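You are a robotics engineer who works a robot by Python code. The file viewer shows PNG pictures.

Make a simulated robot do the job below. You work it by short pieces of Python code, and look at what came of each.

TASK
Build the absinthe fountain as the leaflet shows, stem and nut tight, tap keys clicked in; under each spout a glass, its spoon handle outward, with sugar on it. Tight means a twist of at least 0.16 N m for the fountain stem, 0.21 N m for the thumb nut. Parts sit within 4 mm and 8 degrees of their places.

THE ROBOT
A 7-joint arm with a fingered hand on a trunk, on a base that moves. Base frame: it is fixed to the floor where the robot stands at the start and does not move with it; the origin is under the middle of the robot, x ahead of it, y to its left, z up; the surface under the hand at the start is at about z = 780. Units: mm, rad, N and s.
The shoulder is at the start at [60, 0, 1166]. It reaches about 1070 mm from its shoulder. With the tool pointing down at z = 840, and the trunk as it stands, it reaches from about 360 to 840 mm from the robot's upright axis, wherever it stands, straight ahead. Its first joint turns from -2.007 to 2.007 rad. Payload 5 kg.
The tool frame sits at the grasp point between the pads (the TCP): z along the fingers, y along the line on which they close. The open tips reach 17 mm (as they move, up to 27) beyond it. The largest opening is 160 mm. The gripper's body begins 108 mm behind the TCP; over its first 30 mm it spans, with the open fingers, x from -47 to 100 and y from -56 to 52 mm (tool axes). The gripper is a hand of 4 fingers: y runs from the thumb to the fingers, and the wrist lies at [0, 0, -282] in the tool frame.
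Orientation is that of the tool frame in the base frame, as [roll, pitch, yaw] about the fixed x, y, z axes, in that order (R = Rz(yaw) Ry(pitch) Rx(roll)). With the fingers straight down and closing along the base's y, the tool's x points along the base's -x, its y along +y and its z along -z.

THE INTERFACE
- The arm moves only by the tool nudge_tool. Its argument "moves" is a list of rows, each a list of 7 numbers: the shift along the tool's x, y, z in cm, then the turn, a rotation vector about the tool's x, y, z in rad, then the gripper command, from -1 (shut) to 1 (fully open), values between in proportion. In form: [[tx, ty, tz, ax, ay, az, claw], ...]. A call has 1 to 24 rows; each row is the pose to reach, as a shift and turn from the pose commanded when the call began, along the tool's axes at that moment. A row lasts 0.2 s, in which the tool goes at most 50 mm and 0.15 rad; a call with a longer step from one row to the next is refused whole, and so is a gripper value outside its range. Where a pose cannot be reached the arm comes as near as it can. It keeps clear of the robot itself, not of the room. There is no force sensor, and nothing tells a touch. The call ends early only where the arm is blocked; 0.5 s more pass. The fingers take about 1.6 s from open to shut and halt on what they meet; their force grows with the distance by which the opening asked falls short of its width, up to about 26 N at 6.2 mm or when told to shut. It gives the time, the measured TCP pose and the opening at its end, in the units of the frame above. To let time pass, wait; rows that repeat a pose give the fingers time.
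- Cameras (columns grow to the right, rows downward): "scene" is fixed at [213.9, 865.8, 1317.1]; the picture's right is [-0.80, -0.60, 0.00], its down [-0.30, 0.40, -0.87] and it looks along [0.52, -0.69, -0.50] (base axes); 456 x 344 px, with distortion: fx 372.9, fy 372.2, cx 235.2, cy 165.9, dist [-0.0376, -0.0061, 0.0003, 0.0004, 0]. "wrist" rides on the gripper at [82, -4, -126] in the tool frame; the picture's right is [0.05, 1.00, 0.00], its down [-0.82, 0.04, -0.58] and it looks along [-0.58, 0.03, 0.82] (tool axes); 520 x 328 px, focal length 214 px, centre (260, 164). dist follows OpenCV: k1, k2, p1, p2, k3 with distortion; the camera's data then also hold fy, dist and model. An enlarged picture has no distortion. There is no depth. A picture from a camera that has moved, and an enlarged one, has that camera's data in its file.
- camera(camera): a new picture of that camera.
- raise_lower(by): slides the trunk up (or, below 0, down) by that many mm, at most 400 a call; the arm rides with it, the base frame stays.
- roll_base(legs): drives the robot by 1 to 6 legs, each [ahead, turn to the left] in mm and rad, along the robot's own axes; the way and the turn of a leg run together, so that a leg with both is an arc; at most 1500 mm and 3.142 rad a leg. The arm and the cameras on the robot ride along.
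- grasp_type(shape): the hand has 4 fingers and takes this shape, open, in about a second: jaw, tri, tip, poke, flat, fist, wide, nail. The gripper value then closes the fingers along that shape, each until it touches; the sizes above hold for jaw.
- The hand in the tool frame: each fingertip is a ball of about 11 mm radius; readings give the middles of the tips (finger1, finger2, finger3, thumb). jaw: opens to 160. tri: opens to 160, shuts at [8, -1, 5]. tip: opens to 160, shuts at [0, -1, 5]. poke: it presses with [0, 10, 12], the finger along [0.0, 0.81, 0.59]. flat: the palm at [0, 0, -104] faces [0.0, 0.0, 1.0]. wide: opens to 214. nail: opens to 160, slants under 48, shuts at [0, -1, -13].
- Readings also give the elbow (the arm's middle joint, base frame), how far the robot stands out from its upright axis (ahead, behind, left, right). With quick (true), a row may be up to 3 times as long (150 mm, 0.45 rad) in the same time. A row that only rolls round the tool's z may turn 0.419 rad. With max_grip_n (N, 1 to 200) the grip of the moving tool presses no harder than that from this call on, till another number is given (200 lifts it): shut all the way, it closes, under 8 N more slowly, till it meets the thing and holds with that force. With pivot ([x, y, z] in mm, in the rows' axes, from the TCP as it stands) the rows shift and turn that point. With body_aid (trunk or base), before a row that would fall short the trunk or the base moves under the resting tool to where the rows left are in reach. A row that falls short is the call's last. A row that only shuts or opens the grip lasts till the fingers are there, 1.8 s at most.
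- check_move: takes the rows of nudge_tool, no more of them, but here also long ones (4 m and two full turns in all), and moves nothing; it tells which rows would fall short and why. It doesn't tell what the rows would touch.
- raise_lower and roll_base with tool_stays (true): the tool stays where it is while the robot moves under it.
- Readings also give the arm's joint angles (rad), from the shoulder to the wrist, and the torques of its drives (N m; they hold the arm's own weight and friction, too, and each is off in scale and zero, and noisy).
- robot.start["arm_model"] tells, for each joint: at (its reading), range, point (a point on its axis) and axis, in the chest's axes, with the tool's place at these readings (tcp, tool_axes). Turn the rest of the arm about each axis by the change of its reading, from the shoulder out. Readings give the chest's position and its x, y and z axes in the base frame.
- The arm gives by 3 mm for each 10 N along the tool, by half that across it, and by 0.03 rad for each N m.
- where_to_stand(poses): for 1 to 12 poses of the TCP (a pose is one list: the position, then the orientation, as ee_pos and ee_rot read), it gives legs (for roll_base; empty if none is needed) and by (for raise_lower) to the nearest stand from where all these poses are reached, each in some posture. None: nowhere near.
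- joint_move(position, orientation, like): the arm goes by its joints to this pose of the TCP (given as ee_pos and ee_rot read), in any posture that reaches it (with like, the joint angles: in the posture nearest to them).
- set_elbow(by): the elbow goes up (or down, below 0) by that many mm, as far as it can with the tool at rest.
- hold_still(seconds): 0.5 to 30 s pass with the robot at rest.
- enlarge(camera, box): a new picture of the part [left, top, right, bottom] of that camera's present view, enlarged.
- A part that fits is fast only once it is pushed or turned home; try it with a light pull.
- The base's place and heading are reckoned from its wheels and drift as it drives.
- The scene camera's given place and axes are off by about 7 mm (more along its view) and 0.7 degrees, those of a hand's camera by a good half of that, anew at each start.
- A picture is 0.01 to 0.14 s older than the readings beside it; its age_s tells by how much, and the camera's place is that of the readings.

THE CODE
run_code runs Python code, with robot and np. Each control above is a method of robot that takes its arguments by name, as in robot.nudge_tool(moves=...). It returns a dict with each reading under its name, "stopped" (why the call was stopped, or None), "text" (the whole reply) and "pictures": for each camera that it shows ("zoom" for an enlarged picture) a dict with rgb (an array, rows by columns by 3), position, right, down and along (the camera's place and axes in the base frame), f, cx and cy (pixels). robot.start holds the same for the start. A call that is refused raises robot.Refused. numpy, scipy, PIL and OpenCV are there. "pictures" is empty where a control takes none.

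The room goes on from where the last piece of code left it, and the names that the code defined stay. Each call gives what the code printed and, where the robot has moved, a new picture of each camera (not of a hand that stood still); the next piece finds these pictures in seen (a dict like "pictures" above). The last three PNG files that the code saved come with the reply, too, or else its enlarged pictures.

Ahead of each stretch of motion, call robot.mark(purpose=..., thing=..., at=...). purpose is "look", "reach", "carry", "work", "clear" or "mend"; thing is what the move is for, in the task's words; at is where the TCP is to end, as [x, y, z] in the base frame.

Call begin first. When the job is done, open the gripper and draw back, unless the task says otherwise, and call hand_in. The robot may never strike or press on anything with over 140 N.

Request:
begin()

```text
The code runs in /workdir/runs/start0.
time_s: 0.0
ee_pos: [529.2, -200.0, 1093.2]
ee_rot: [3.141, 0.0, -3.141]
width: 159.9
shape: jaw
fingertips: [[30.3, 89.8, 6.3], [-0.1, 90.0, 6.3], [-30.1, 89.6, 7.1], [0.1, -92.0, 4.3]]
joint angles: [0.382, 0.281, -0.026, 1.784, -0.344, 1.267, -2.334]
joint torques: [-0.18, -18.77, -0.02, -11.71, 0.07, 0.0, 0.1]
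elbow: [192.9, -53.9, 1527.0]
trunk travel left (down, up): [-775.0, 215.0]
robot x, y, heading: [2.6, 1.4, -0.001]
stands out: [596.0, 302.0, 345.0, 345.0]
chest position: [0.1, 0.9, 1164.5]
chest axes: [[1.0, 0.0, 0.0], [0.0, 1.0, 0.0], [0.0, 0.0, 1.0]]
at 0 s; pictures: scene, wrist
```

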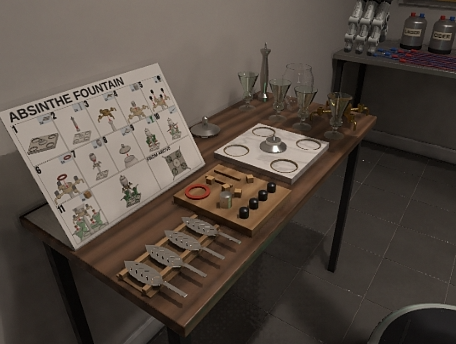

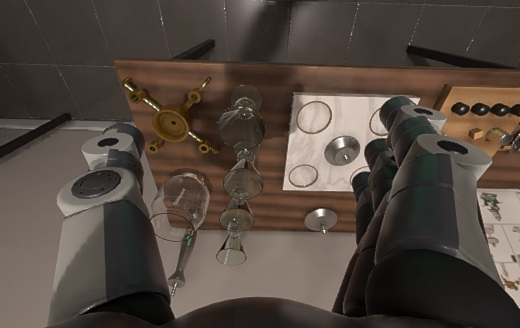

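```python
import json
from PIL import Image
print({k:v for k,v in robot.start.items() if k not in ('pictures','text')})
for k,p in robot.start['pictures'].items():
    print(k,{a:b for a,b in p.items() if a!='rgb'})
def zoom(cam,box,name=None):
    r=robot.enlarge(camera=cam,box=box)
    p=r['pictures']['zoom']
    if name: Image.fromarray(p['rgb']).save(name)
    return p
p=zoom('scene',[0,55,210,255],'leaf.png')
print(p['rgb'].shape,{a:b for a,b in p.items() if a!='rgb'})
```

```text
{'stopped': None, 'time_s': 0.0, 'ee_pos': [529.2, -200.0, 1093.2], 'ee_rot': [3.141, 0.0, -3.141], 'width': 159.9, 'shape': 'jaw', 'fingertips': [[30.3, 89.8, 6.3], [-0.1, 90.0, 6.3], [-30.1, 89.6, 7.1], [0.1, -92.0, 4.3]], 'joint angles': [0.382, 0.281, -0.026, 1.784, -0.344, 1.267, -2.334], 'joint torques': [-0.18, -18.77, -0.02, -11.71, 0.07, 0.0, 0.1], 'elbow': [192.9, -53.9, 1527.0], 'trunk travel left (down, up)': [-775.0, 215.0], 'robot x, y, heading': [2.6, 1.4, -0.001], 'stands out': [596.0, 302.0, 345.0, 345.0], 'chest position': [0.1, 0.9, 1164.5], 'chest axes': [[1.0, 0.0, 0.0], [0.0, 1.0, 0.0], [0.0, 0.0, 1.0]], 'arm_model': {'at': [0.38153, 0.28065, -0.02548, 1.7839, -0.34453, 1.26798, -2.33298], 'range': [[-1.95477, 1.95477], [-0.31416, 2.70526], [-2.56563, 2.56563], [0.03491, 2.56563], [-2.86234, 2.86234], [-2.86234, 2.86234], [-3.00197, 3.00197]], 'point': [[60.0, 0.0, -99.9], [59.9, 0.0, 0.1], [89.8, -12.0, 111.6], [194.3, -55.0, 360.9], [313.2, -106.3, 336.1], [529.1, -200.1, 209.4], [529.1, -200.1, 139.4]], 'axis': [[0.0, 0.0, -1.0], [0.3723, 0.9281, 0.0], [0.2571, -0.1031, 0.9609], [0.395, 0.9187, -0.0071], [0.8077, -0.3509, -0.4738], [0.5979, 0.6263, -0.5003], [0.0, -0.0002, -1.0]], 'slides': [False, False, False, False, False, False, False], 'tcp': [529.1, -200.2,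 -72.3], 'tool_axes': [[-1.0, 0.0, 0.0], [0.0, 1.0, -0.0002], [0.0, -0.0002, -1.0]]}}
scene {'position': array([ 213.9,  865.8, 1317.1]), 'right': array([-0.8017, -0.5977,  0.    ]), 'down': array([-0.2997,  0.402 , -0.8652]), 'along': array([ 0.5171, -0.6936, -0.5015]), 'f': 372.9, 'cx': 235.2, 'cy': 165.9, 'fy': 372.2, 'dist': array([-0.0376, -0.0061,  0.0003,  0.0004,  0.    ]), 'model': 'radial', 'age_s': 0.042}
wrist {'position': array([ 447.9, -203.8, 1220.5]), 'right': array([-5.170e-02,  9.987e-01, -2.000e-04]), 'down': array([0.8148, 0.0424, 0.5782]), 'along': array([ 0.5774,  0.0297, -0.8159]), 'f': 213.5, 'cx': 260.0, 'cy': 164.0, 'age_s': 0.021}
(347, 456, 3) {'position': array([ 213.9,  865.8, 1317.1]), 'right': array([-0.8017, -0.5977,  0.    ]), 'down': array([-0.2997,  0.402 , -0.8652]), 'along': array([ 0.5171, -0.6936, -0.5015]), 'f': 632.2, 'cx': 410.8, 'cy': 192.5, 'age_s': 0.042}
at 0 s; pictures: leaf.png
```

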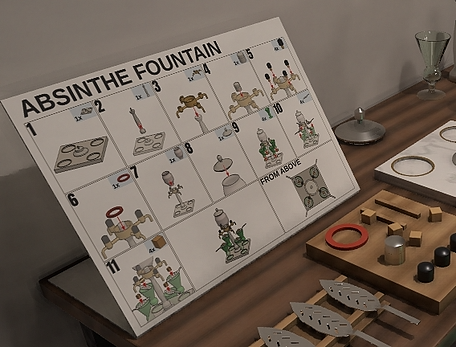

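```python
def zs(box,name,cam='scene',up=2):
    p=zoom(cam,box)
    im=Image.fromarray(p['rgb']); im=im.resize((im.width*up,im.height*up),Image.LANCZOS); im.save(name)
    return p
zs([5,95,85,165],'a.png');zs([70,78,150,148],'b.png');zs([105,70,185,140],'c.png')
```

```text
at 0 s; pictures: a.png, b.png, c.png
```

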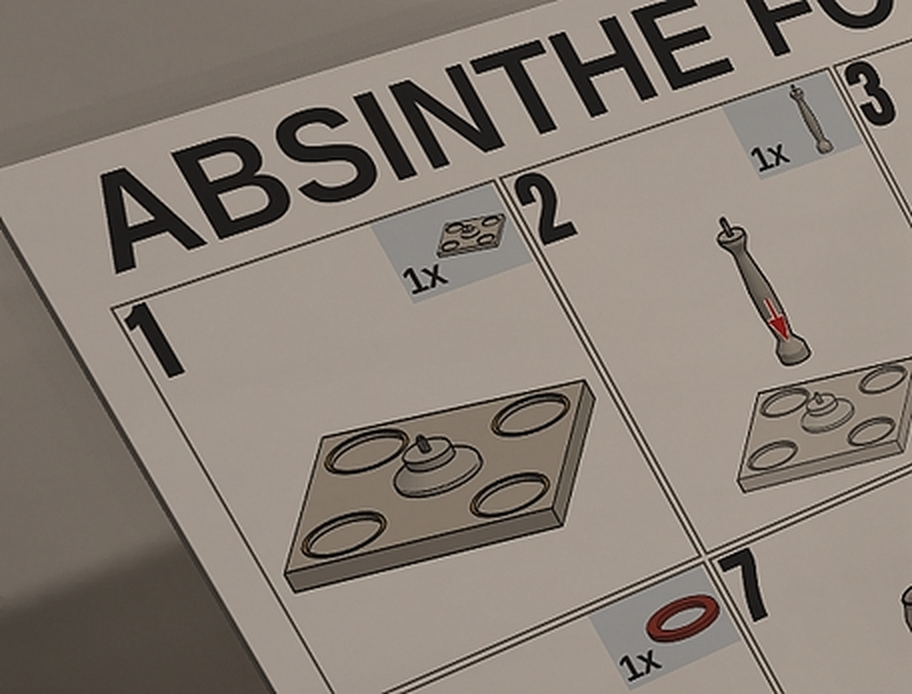

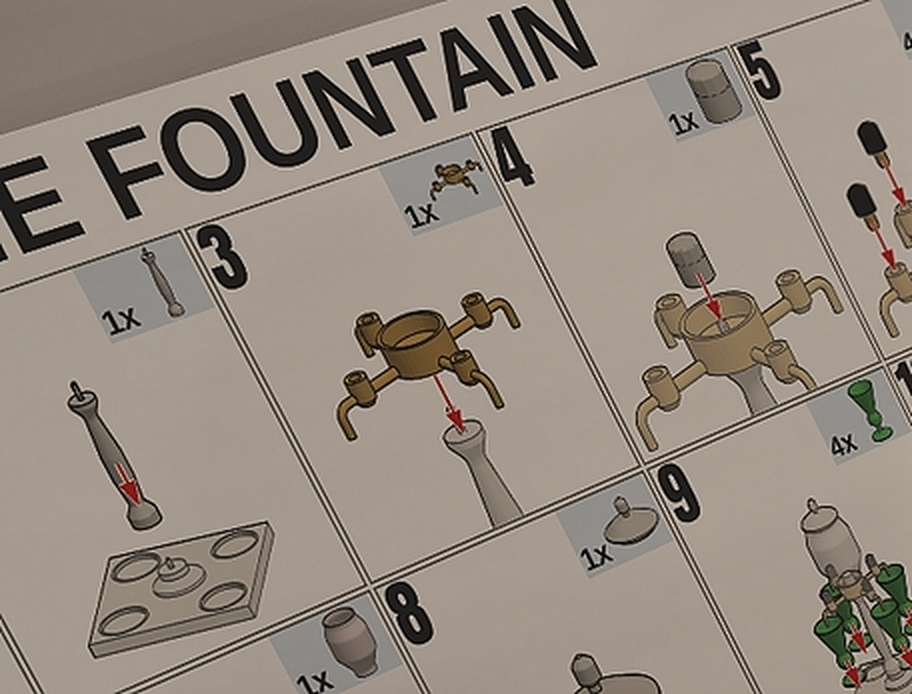

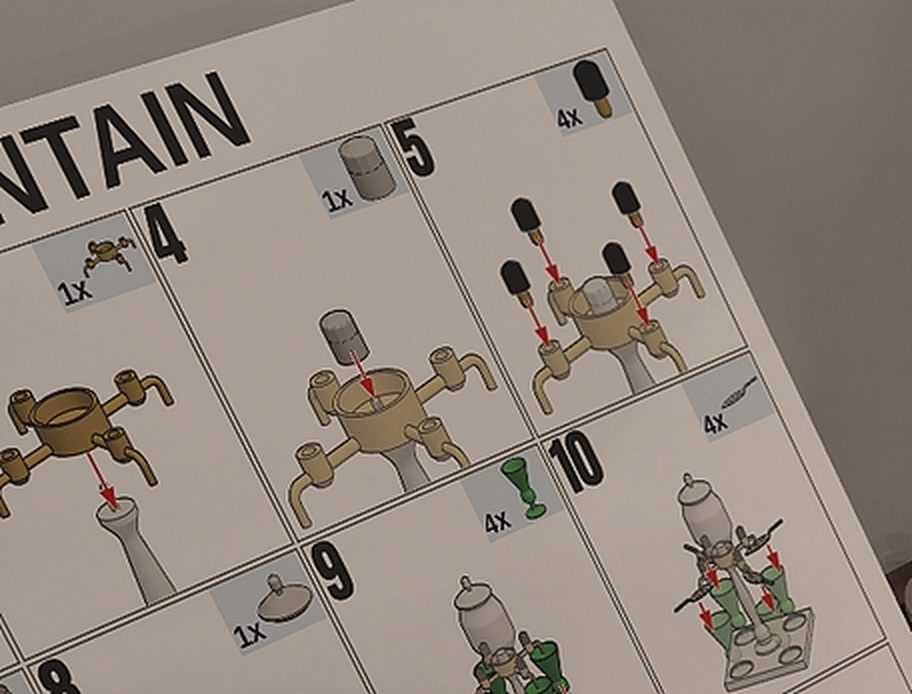

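```python
zs([30,140,115,210],'a.png');zs([105,105,190,175],'b.png');zs([45,185,125,250],'c.png')
```

```text
at 0 s; pictures: a.png, b.png, c.png
```

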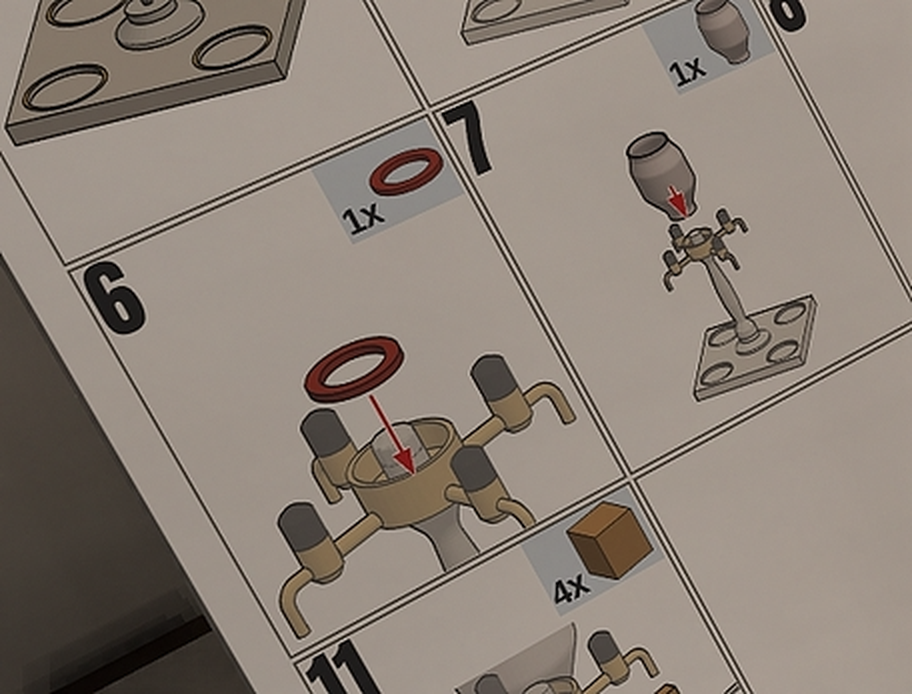

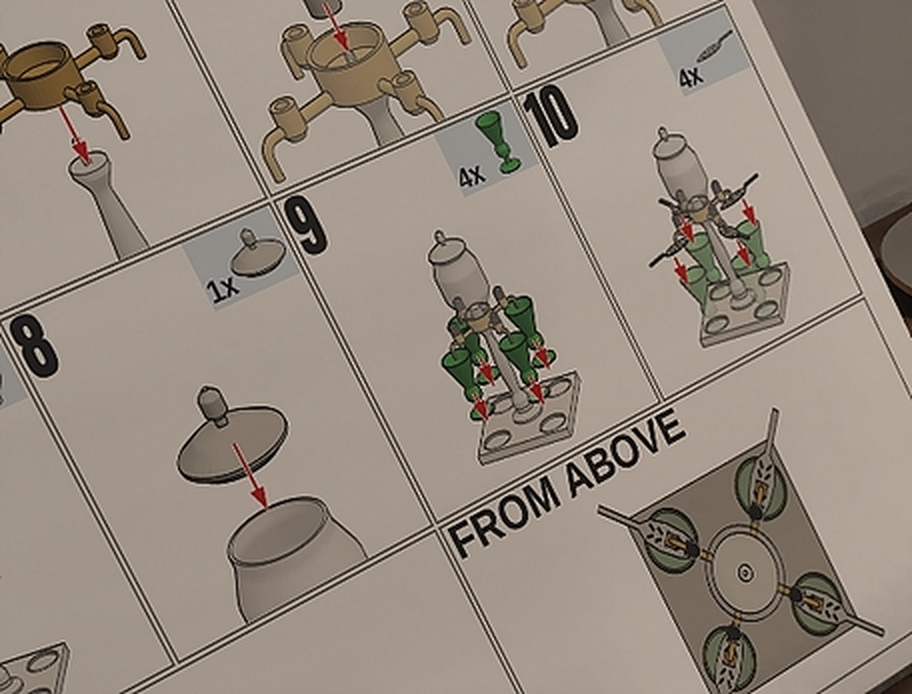

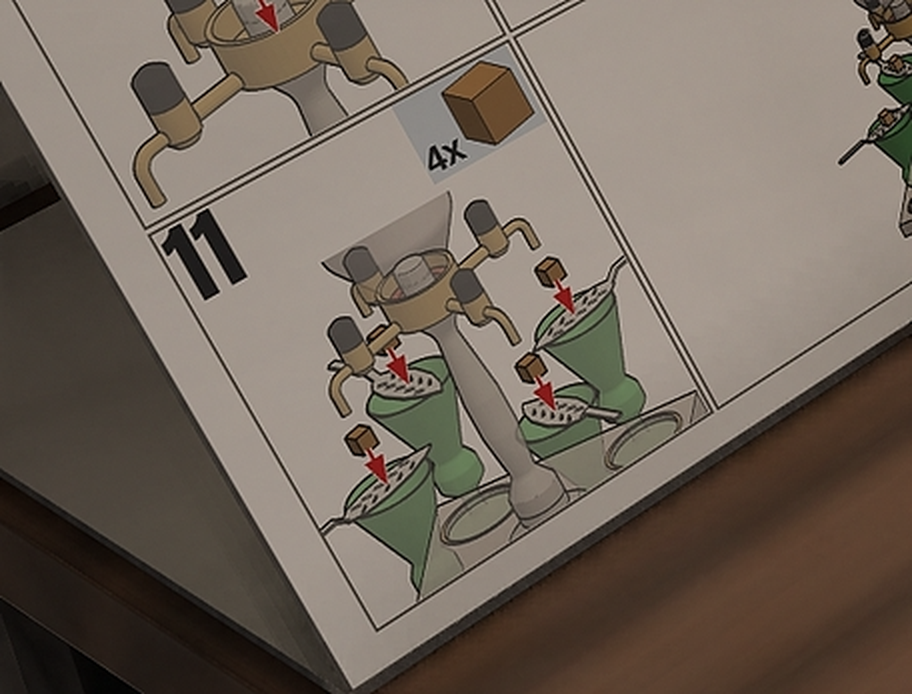

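```python
zs([100,165,170,218],'a.png');zs([150,138,205,190],'b.png');zs([225,35,325,135],'c.png')
```

```text
at 0 s; pictures: a.png, b.png, c.png
```

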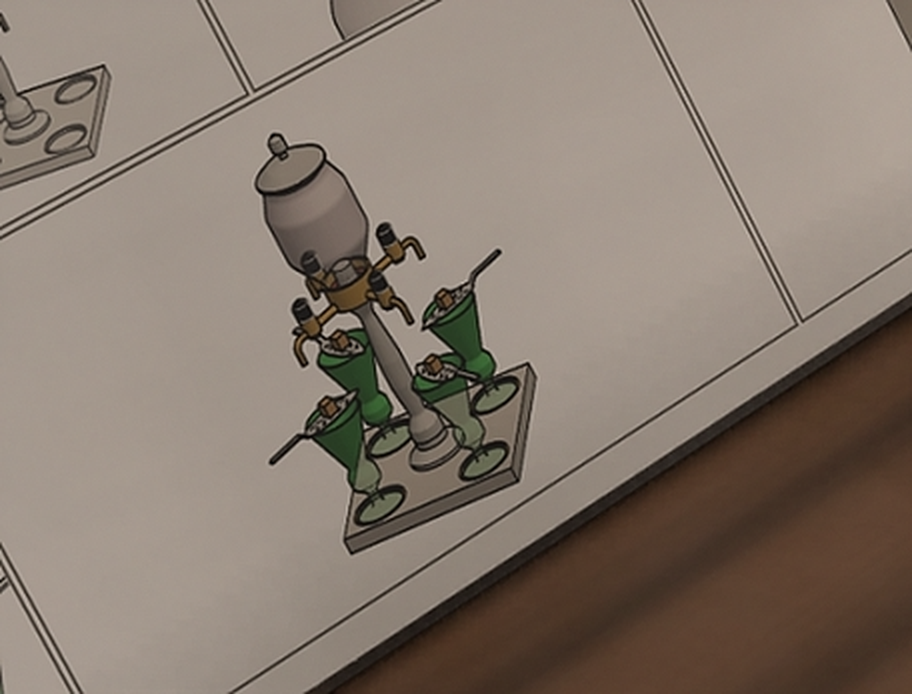

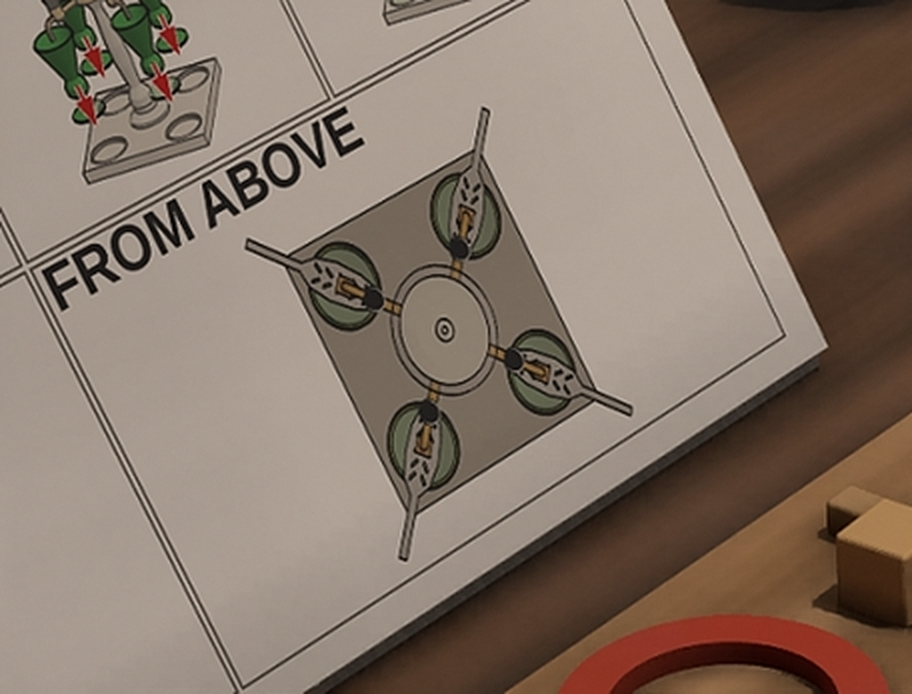

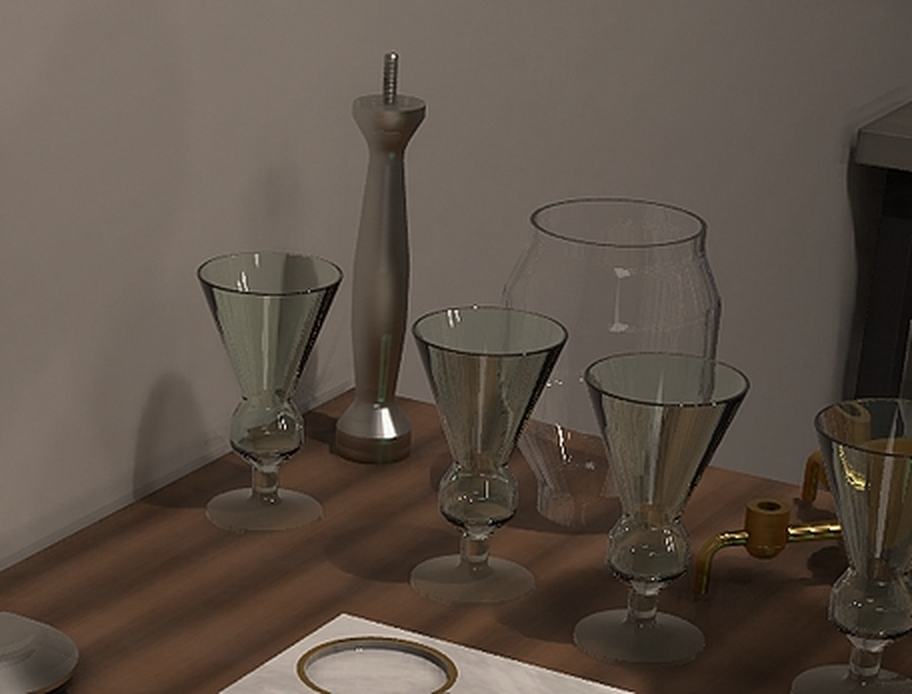

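```python
zs([180,160,290,240],'a.png');zs([110,205,250,310],'b.png');zs([295,70,385,145],'c.png')
```

```text
at 0 s; pictures: a.png, b.png, c.png
```

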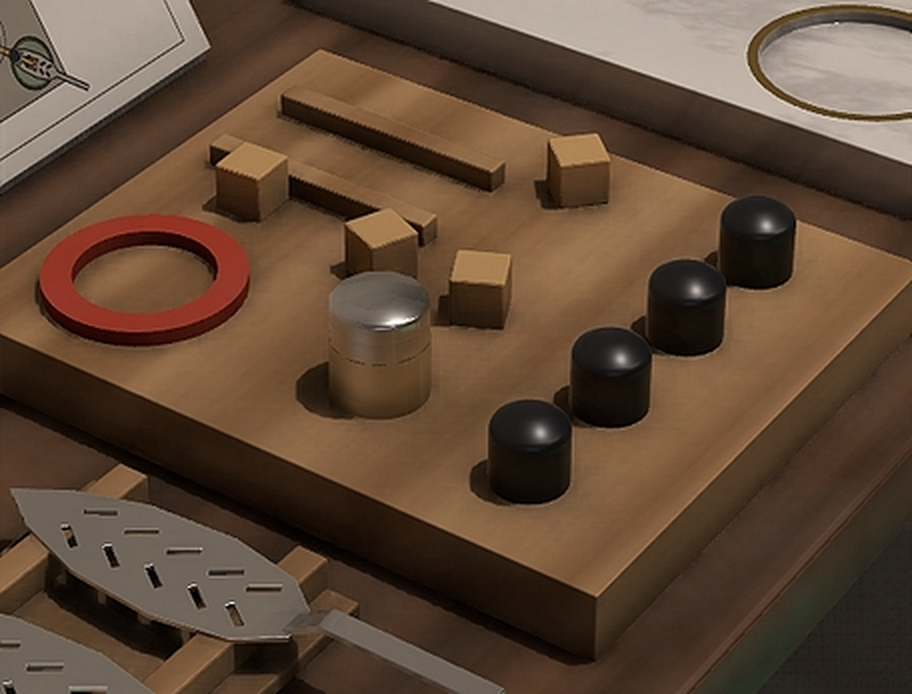

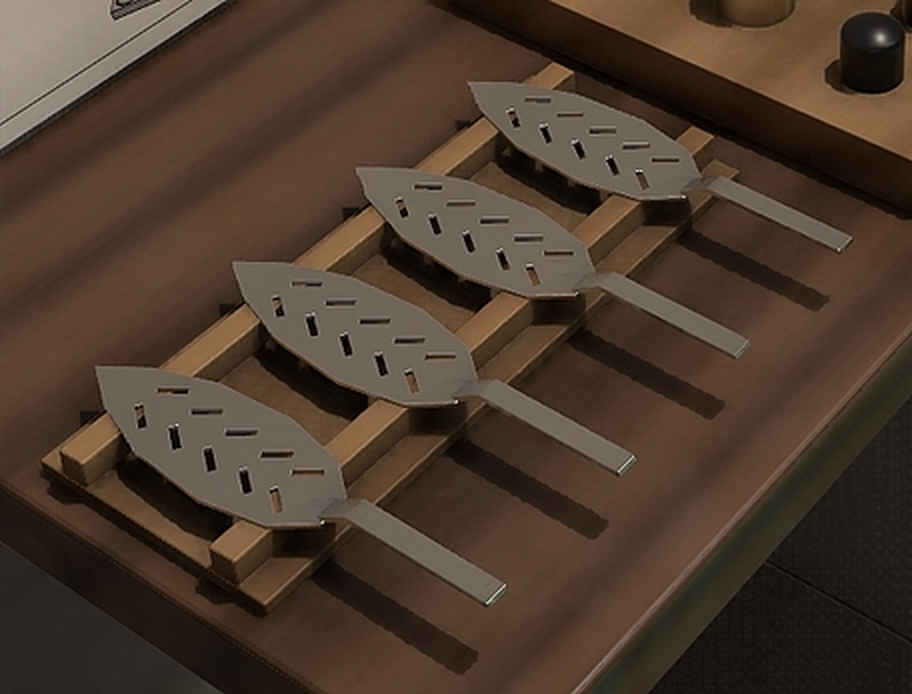

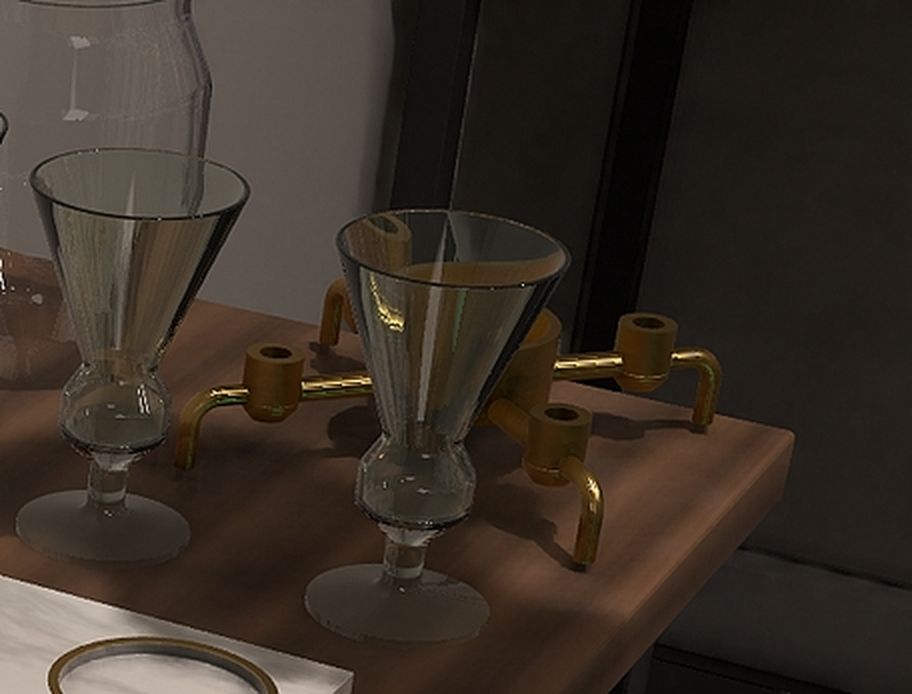

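```python
zs([110,60,280,180],'a.png','wrist');zs([140,160,290,300],'b.png','wrist');zs([270,80,410,240],'c.png','wrist')
```

```text
at 0 s; pictures: a.png, b.png, c.png
```

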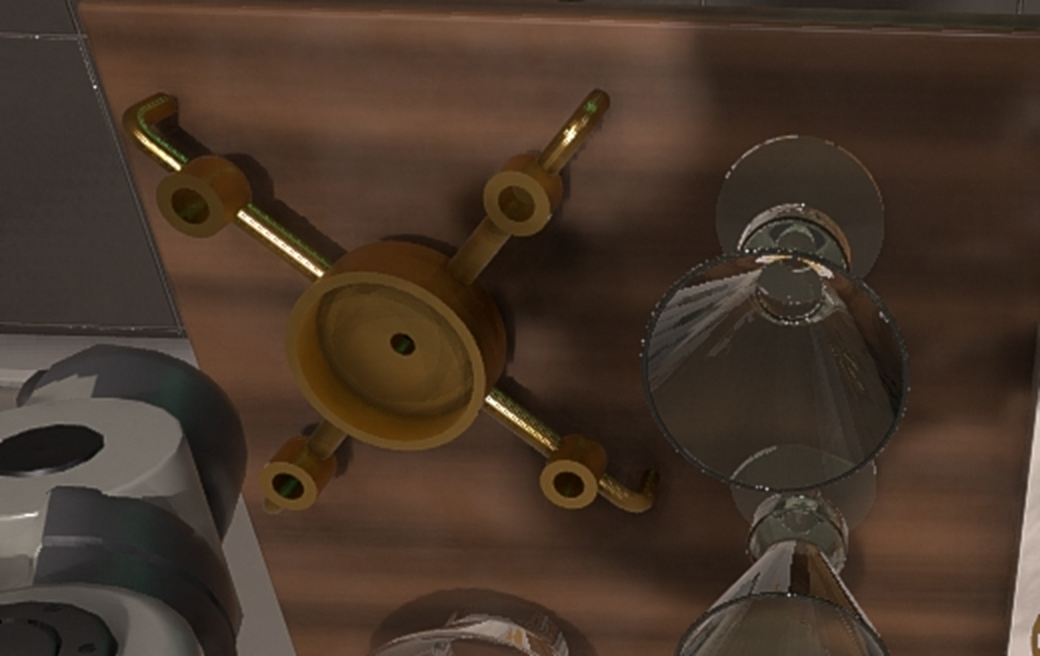

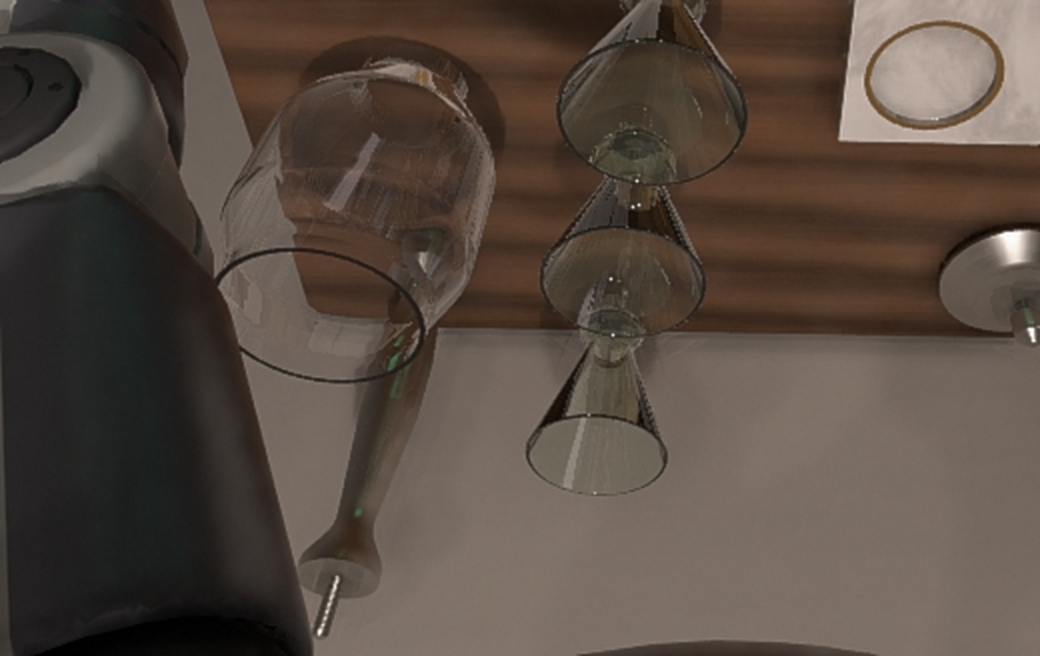

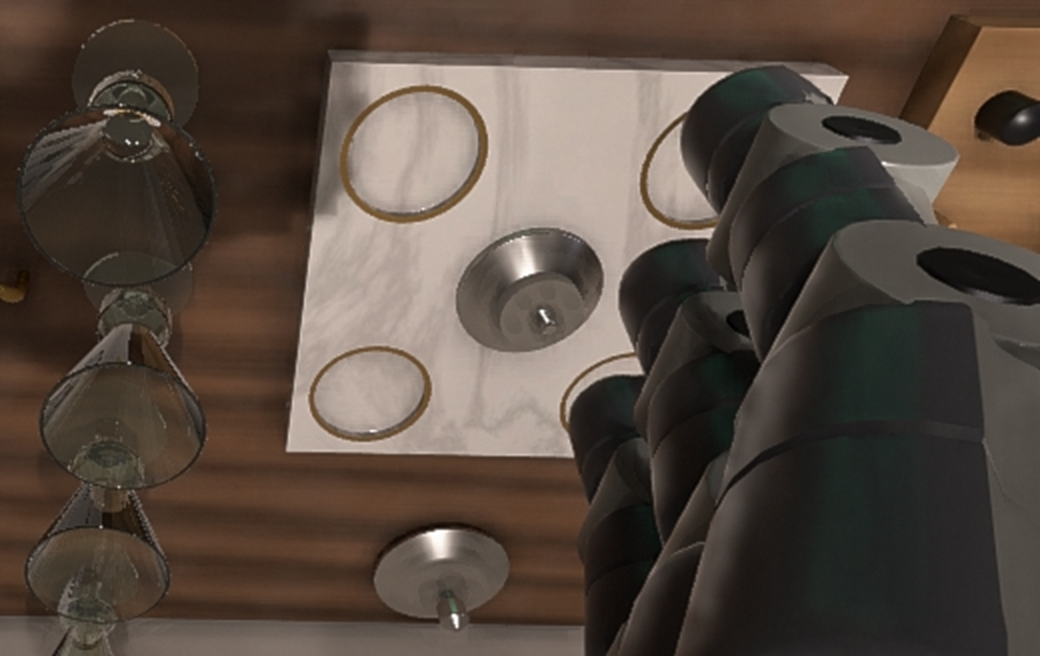

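```python
from scipy.spatial.transform import Rotation as Rot
from PIL import ImageDraw
import cv2
P={}
def Z(key,cam,box,up=2,save=True):
    p=dict(zoom(cam,box))
    im=Image.fromarray(p['rgb']); im=im.resize((im.width*up,im.height*up),Image.LANCZOS)
    p['rgb']=np.array(im); p['f']*=up; p['cx']=(p['cx']+.5)*up-.5; p['cy']=(p['cy']+.5)*up-.5
    P[key]=p
    if save: im.save(key+'.png')
    return p
def G(p): return P[p] if isinstance(p,str) else p
def ray(p,u,v):
    p=G(p)
    x=(u-p['cx'])/p['f']; y=(v-p['cy'])/p.get('fy',p['f'])
    if 'dist' in p:
        x,y=cv2.undistortPoints(np.array([[[x,y]]],float),np.eye(3),p['dist'])[0,0]
    d=p['along']+x*p['right']+y*p['down']
    return np.array(p['position'],float),d/np.linalg.norm(d)
def onz(p,u,v,z):
    o,d=ray(p,u,v); return o+d*(z-o[2])/d[2]
def proj(p,X):
    p=G(p); X=np.array(X,float)-p['position']
    z=X@p['along']
    return np.stack([p['cx']+p['f']*(X@p['right'])/z,p['cy']+p['f']*(X@p['down'])/z],-1)
def tri(*obs):
    A=np.zeros((3,3));b=np.zeros(3);rs=[ray(*o) for o in obs]
    for o,d in rs:
        M=np.eye(3)-np.outer(d,d);A+=M;b+=M@o
    X=np.linalg.solve(A,b)
    return X.round(1),[round(float(np.linalg.norm(np.cross(X-o,d))),1) for o,d in rs]
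np.set_printoptions(suppress=True,precision=3,linewidth=150)
Z('s_base','scene',[210,110,335,195]);Z('s_lid','scene',[185,105,245,150]);Z('w_base','wrist',[275,85,400,240])
for k in P: print(k,P[k]['f'],P[k]['cx'],P[k]['cy'],P[k]['rgb'].shape)
```

```text
s_base 2712.8 184.1 445.5 (694, 912, 3)
s_lid 5660.4 763.3 932.1 (694, 912, 3)
w_base 903.6 192.5 334.9 (656, 1040, 3)
at 0 s; pictures: s_base.png, s_lid.png, w_base.png
```

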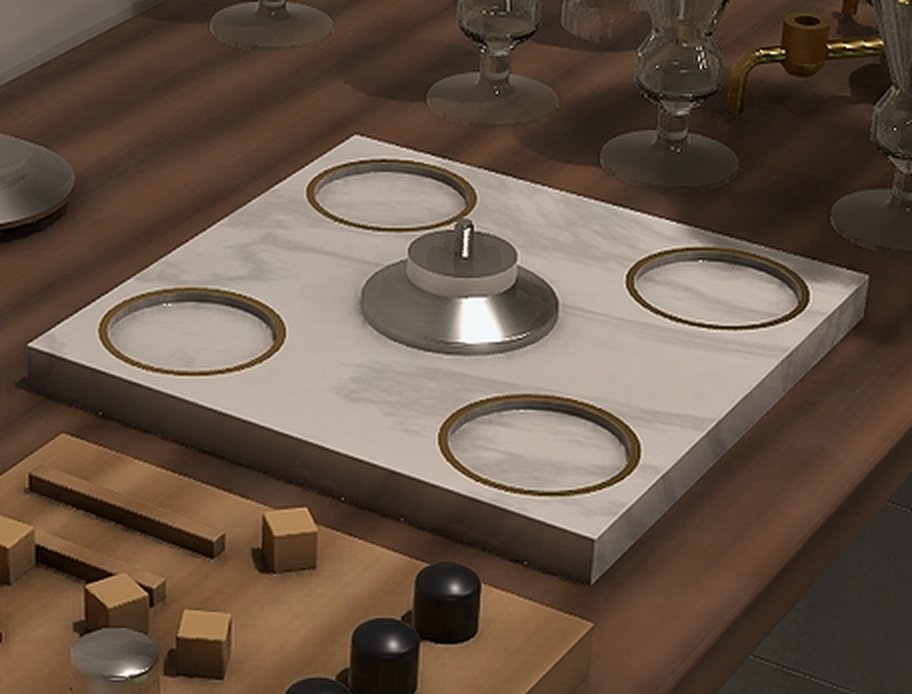

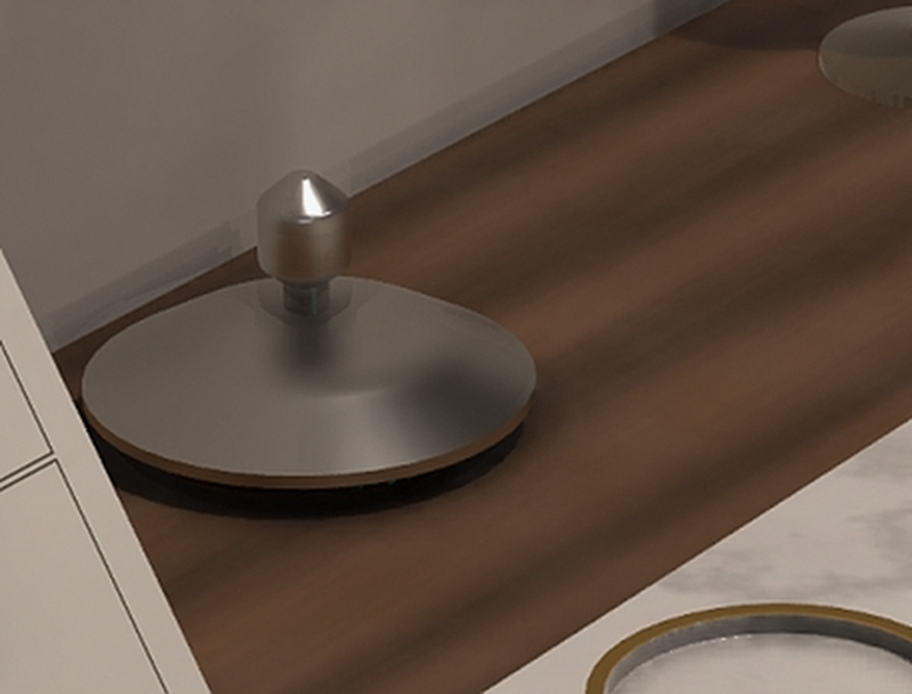

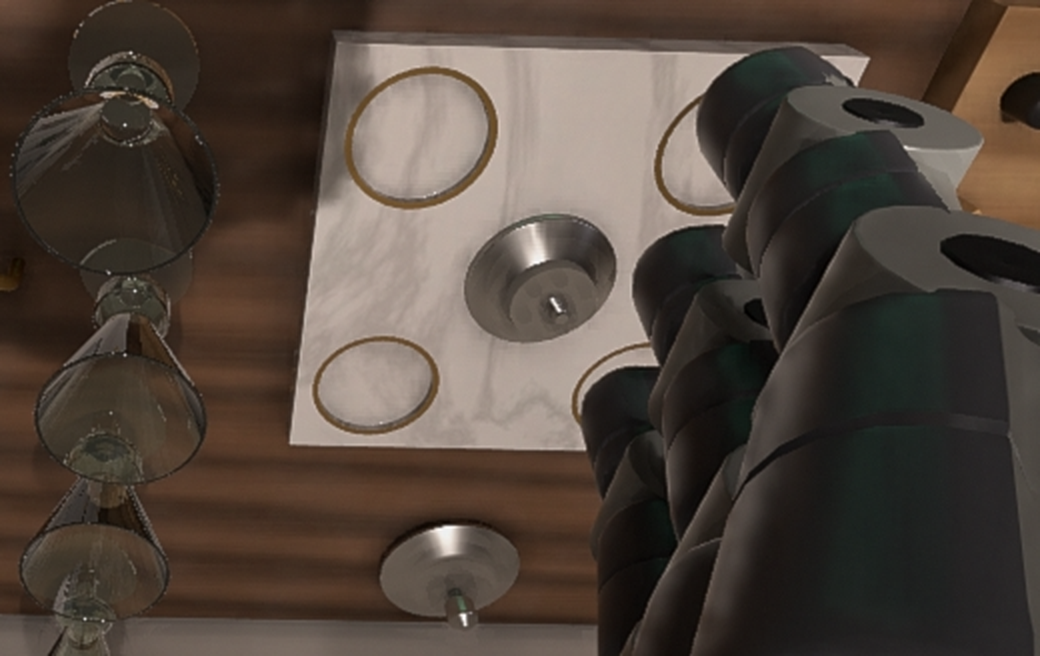

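```python
print(tri(('s_base',868,273),('w_base',334,42)))
print(tri(('s_base',357,134),('w_base',289,444)))
print(tri(('s_base',594,537),('w_base',869,56)))
print('stud',tri(('s_base',464,222),('w_base',561,316)))
print('lid tip',tri(('s_lid',305,172),('w_base',463,621)))
for uv in [(868,273),(357,134),(27,347),(594,537)]: print(onz('s_base',*uv,800))
for uv in [(334,42),(289,444),(869,56)]: print(onz('w_base',*uv,800))
Z('s_stem','scene',[225,35,325,135]);Z('w_stem','wrist',[140,160,290,300]);Z('w_man','wrist',[110,60,280,180]);Z('s_man','scene',[295,70,385,145],save=False)
```

```text
(array([ 585.5, -129.6,  803.9]), [10.6, 10.6])
(array([ 840.2, -121.4,  800. ]), [10.9, 10.9])
(array([577.7, 121.9, 802.2]), [8.9, 8.9])
stud (array([708.1,   1.3, 840. ]), [10.5, 10.5])
lid tip (array([966.7,  10.5, 836.1]), [12.7, 12.7])
[ 600.781 -141.617  800.   ]
[ 857.352 -134.389  800.   ]
[845.758 124.849 800.   ]
[589.88  115.164 800.   ]
[ 575.803 -131.57   800.   ]
[ 825.65  -124.066  800.   ]
[569.335 119.366 800.   ]
at 0 s; pictures: s_stem.png, w_stem.png, w_man.png
```

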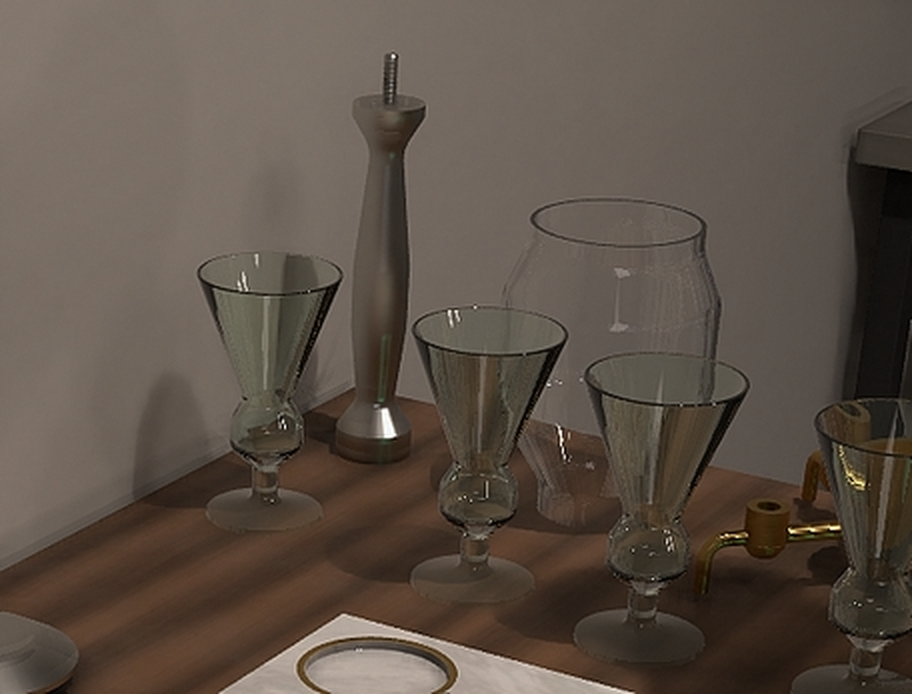

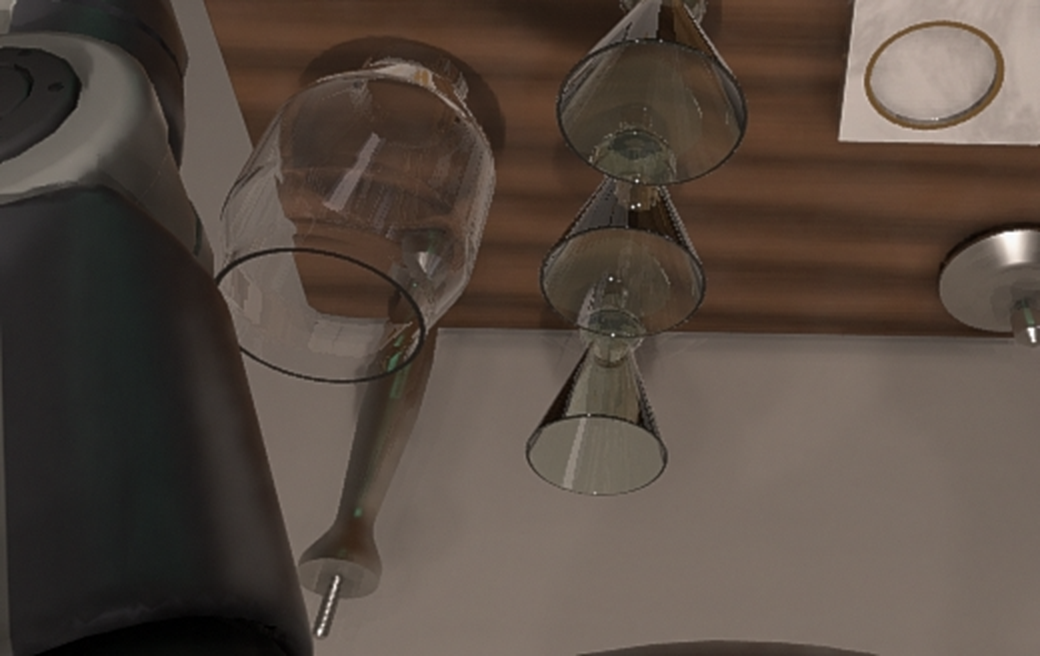

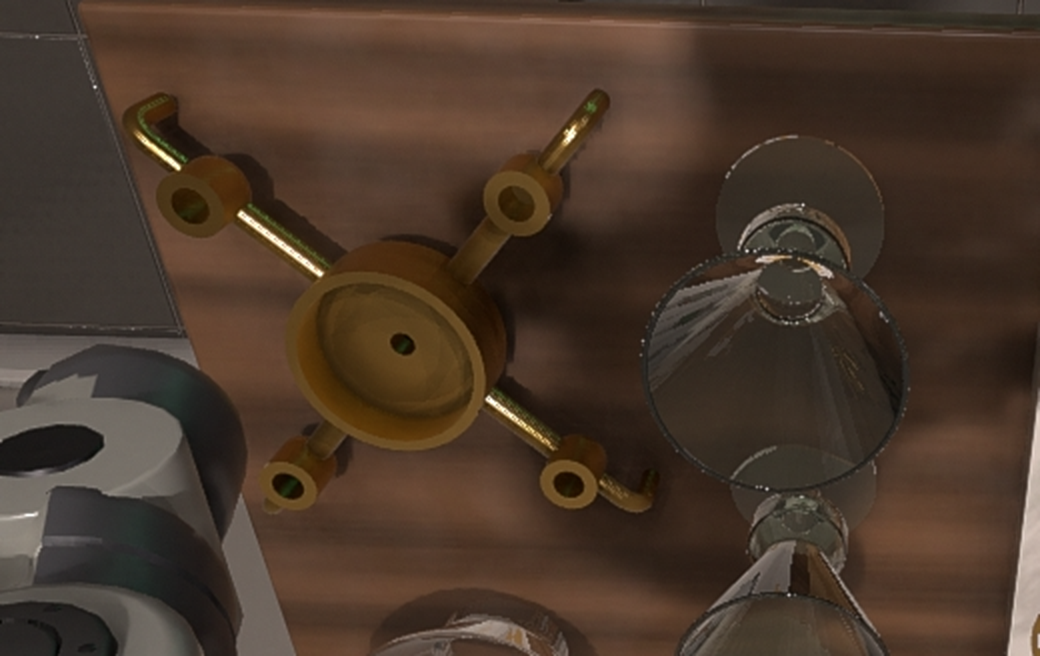

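```python
print('stem tip',tri(('s_stem',391,54),('w_stem',320,635)))
print('stem top',tri(('s_stem',390,104),('w_stem',338,578)))
print('jar rim',tri(('s_stem',618,222),('w_stem',318,315)))
print('g4 rim',tri(('s_stem',270,273),('w_stem',597,455)))
print('g3 rim',tri(('s_stem',490,330),('w_stem',623,281)))
print('g2 rim',tri(('s_stem',667,379),('w_stem',651,111)))
print('g1 rim',tri(('s_man',453,248),('w_man',776,370)))
print('sockets',tri(('s_man',563,413),('w_man',516,203)),tri(('s_man',647,323),('w_man',190,205)),tri(('s_man',274,352),('w_man',569,484)))
print('spouts',tri(('s_man',704,424),('w_man',165,103)),tri(('s_man',184,466),('w_man',651,477)))
print('table corner',tri(('s_man',795,432),('w_man',80,3)))
S0=robot.start['pictures']['scene'];W0=robot.start['pictures']['wrist']
for n,uv in dict(tcorner=(184,327),tc2=(22,215),tc3=(377,117),leafL=(75,249),leafR=(205,164)).items(): print(n,onz(S0,*uv,780))
Z('s_tray','scene',[180,160,290,240],save=False);Z('s_sp','scene',[110,205,250,310],save=False)
print('nut',onz('s_tray',380,390,800),'gasket',onz('s_tray',144,272,805),'keys',[onz('s_tray',*uv,800) for uv in [(530,478),(611,403),(686,333),(757,267)]])
print('spoon',[onz('s_sp',*uv,800) for uv in [(96,367),(497,594),(469,83),(845,242)]])
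Z('w_tray','wrist',[400,70,520,180]); Z('w_all','wrist',[0,0,520,328]);Z('s_all','scene',[0,0,456,344])
```

```text
stem tip (array([ 991.5, -377.5, 1004.9]), [10.8, 10.8])
stem top (array([ 989.9, -376.6,  978.5]), [10.6, 10.6])
jar rim (array([ 835.6, -370.2,  938.3]), [12.5, 12.5])
g4 rim (array([ 981.3, -251.4,  913.3]), [11.3, 11.3])
g3 rim (array([ 832.7, -234.6,  914.6]), [11.8, 11.8])
g2 rim (array([ 725.6, -221.4,  915.4]), [11.7, 11.7])
g1 rim (array([ 606.5, -222.9,  918.7]), [11.4, 11.4])
sockets (array([ 589.8, -315.3,  834.5]), [10.8, 10.8]) (array([ 597. , -423.4,  835.2]), [11.9, 11.9]) (array([ 703.5, -310.7,  830.3]), [12.0, 12.0])
spouts (array([ 575.1, -446.1,  791.8]), [11.0, 11.0]) (array([ 725.2, -286.8,  785.8]), [11.6, 11.6])
table corner (array([ 544.2, -465. ,  790.7]), [11.2, 11.2])
tcorner [517.837 599.711 780.   ]
tc2 [1033.819  610.835  780.   ]
tc3 [ 560.864 -487.598  780.   ]
leafL [828.816 600.745 780.   ]
leafR [844.465 166.461 780.   ]
nut [654.844 311.264 800.   ] gasket [742.914 311.926 805.   ] keys [array([597.466, 318.688, 800.   ]), array([599.059, 277.351, 800.   ]), array([600.79 , 236.158, 800.   ]), array([602.464, 194.616, 800.   ])]
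spoon [array([700.424, 571.649, 800.   ]), array([547.022, 561.845, 800.   ]), array([706.401, 406.567, 800.   ]), array([554.217, 394.317, 800.   ])]
at 0 s; pictures: w_tray.png, w_all.png, s_all.png
```

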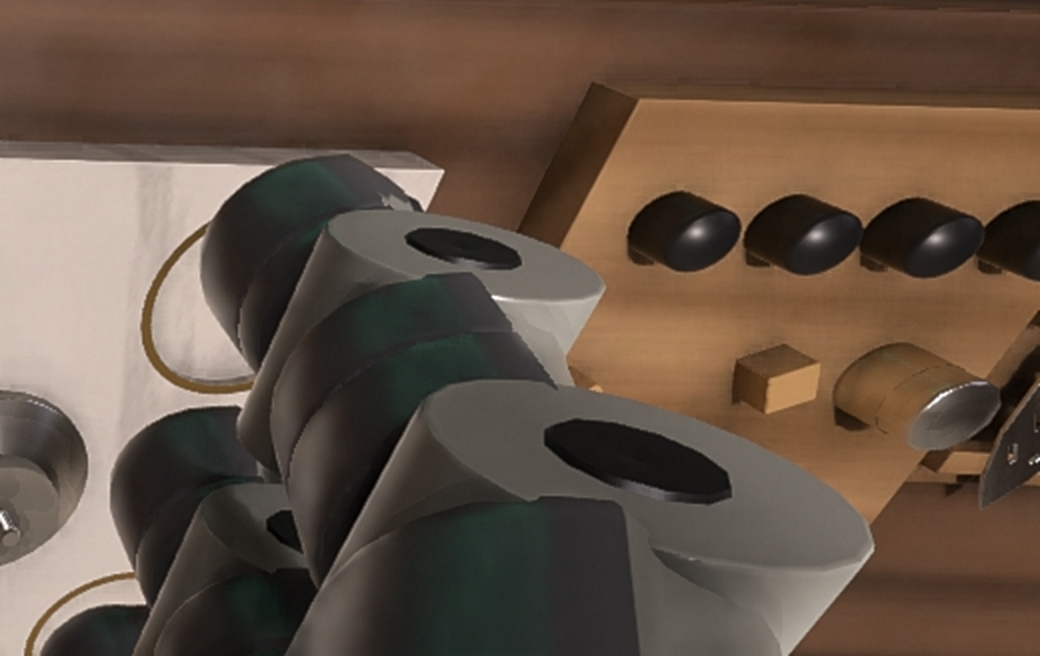

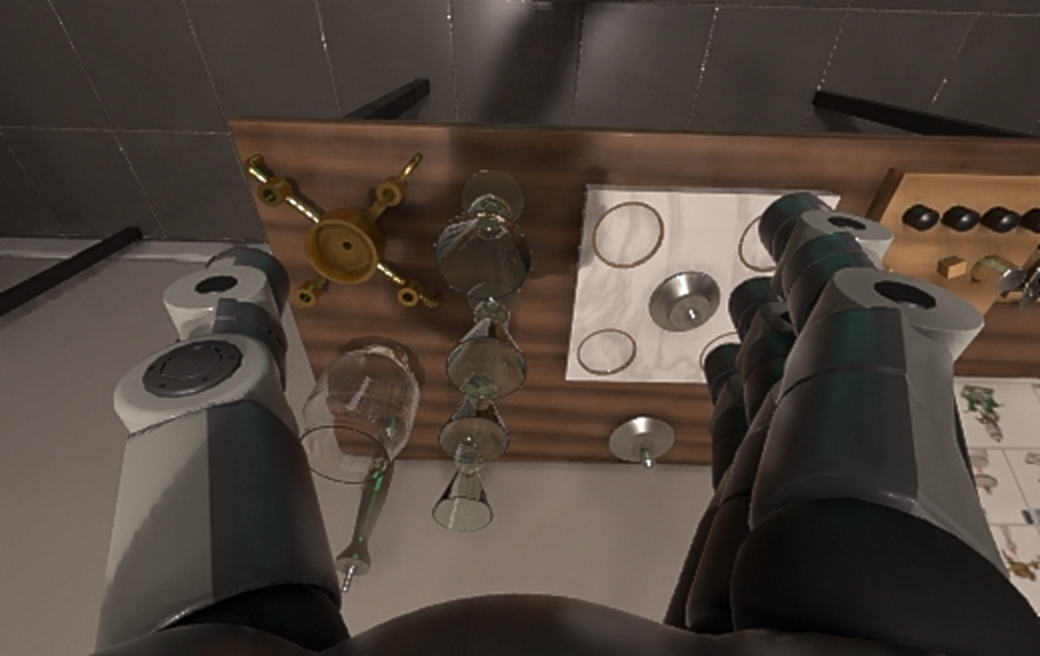

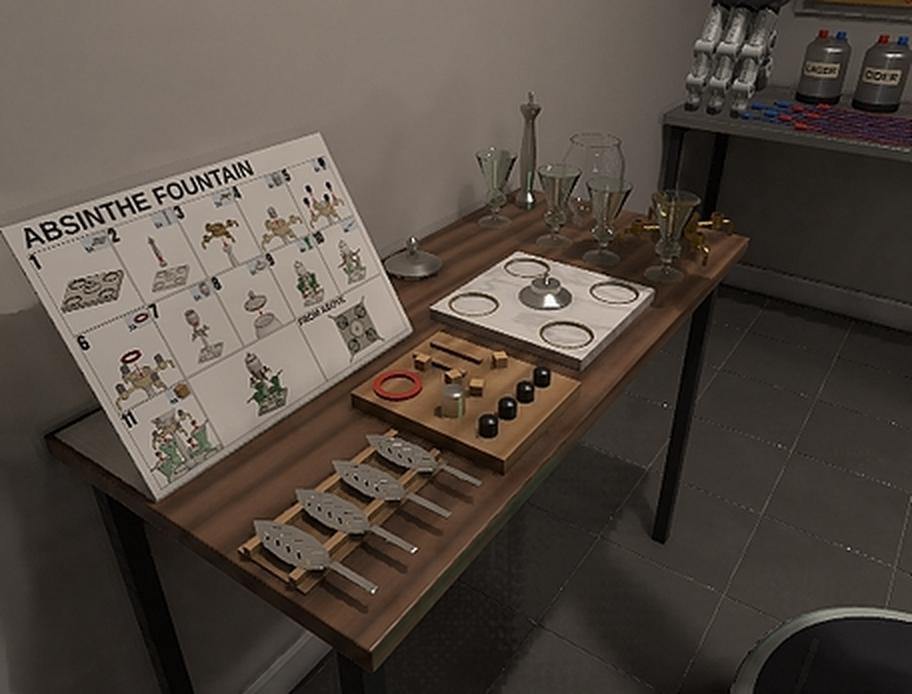

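```python
Z('s_hand','scene',[330,0,410,62]);Z('s_rob','scene',[340,260,456,344]);Z('s_stem2','scene',[235,40,300,112])
AM=robot.start['arm_model']
q0=np.array(AM['at']);QL=np.array(AM['range']);AP=np.array(AM['point']);AA=np.array(AM['axis']);AA/=np.linalg.norm(AA,axis=1)[:,None]
T0p=np.array(AM['tcp']);T0R=np.array(AM['tool_axes']).T
def fk(q,full=False):
    R=np.eye(3);t=np.zeros(3);pts=[];axs=[]
    for i in range(7):
        pts.append(R@AP[i]+t);axs.append(R@AA[i])
        Ri=Rot.from_rotvec(AA[i]*(q[i]-q0[i])).as_matrix()
        t=t+R@(AP[i]-Ri@AP[i]);R=R@Ri
    if full: return R@T0p+t,R@T0R,np.array(pts),np.array(axs)
    return R@T0p+t,R@T0R
print(fk(np.zeros(7),True))
```

```text
(array([  60.049,    0.023, 1061.818]), array([[ 0., -1., -0.],
       [ 1.,  0.,  0.],
       [-0., -0.,  1.]]), array([[ 60.   ,   0.   , -99.9  ],
       [ 59.907,  -0.037,   0.1  ],
       [ 59.982,  -0.043, 116.161],
       [ 99.519,  -0.037, 387.006],
       [ 59.996,  -0.02 , 512.791],
       [ 60.027,   0.006, 780.118],
       [ 60.025,   0.018, 850.118]]), array([[ 0.   ,  0.   , -1.   ],
       [-0.   ,  1.   ,  0.   ],
       [ 0.   ,  0.   ,  1.   ],
       [ 0.   ,  1.   , -0.   ],
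       [-0.   ,  0.   ,  1.   ],
       [-0.   ,  0.866,  0.5  ],
       [-0.   ,  0.   ,  1.   ]]))
at 0 s; pictures: s_hand.png, s_rob.png, s_stem2.png
```

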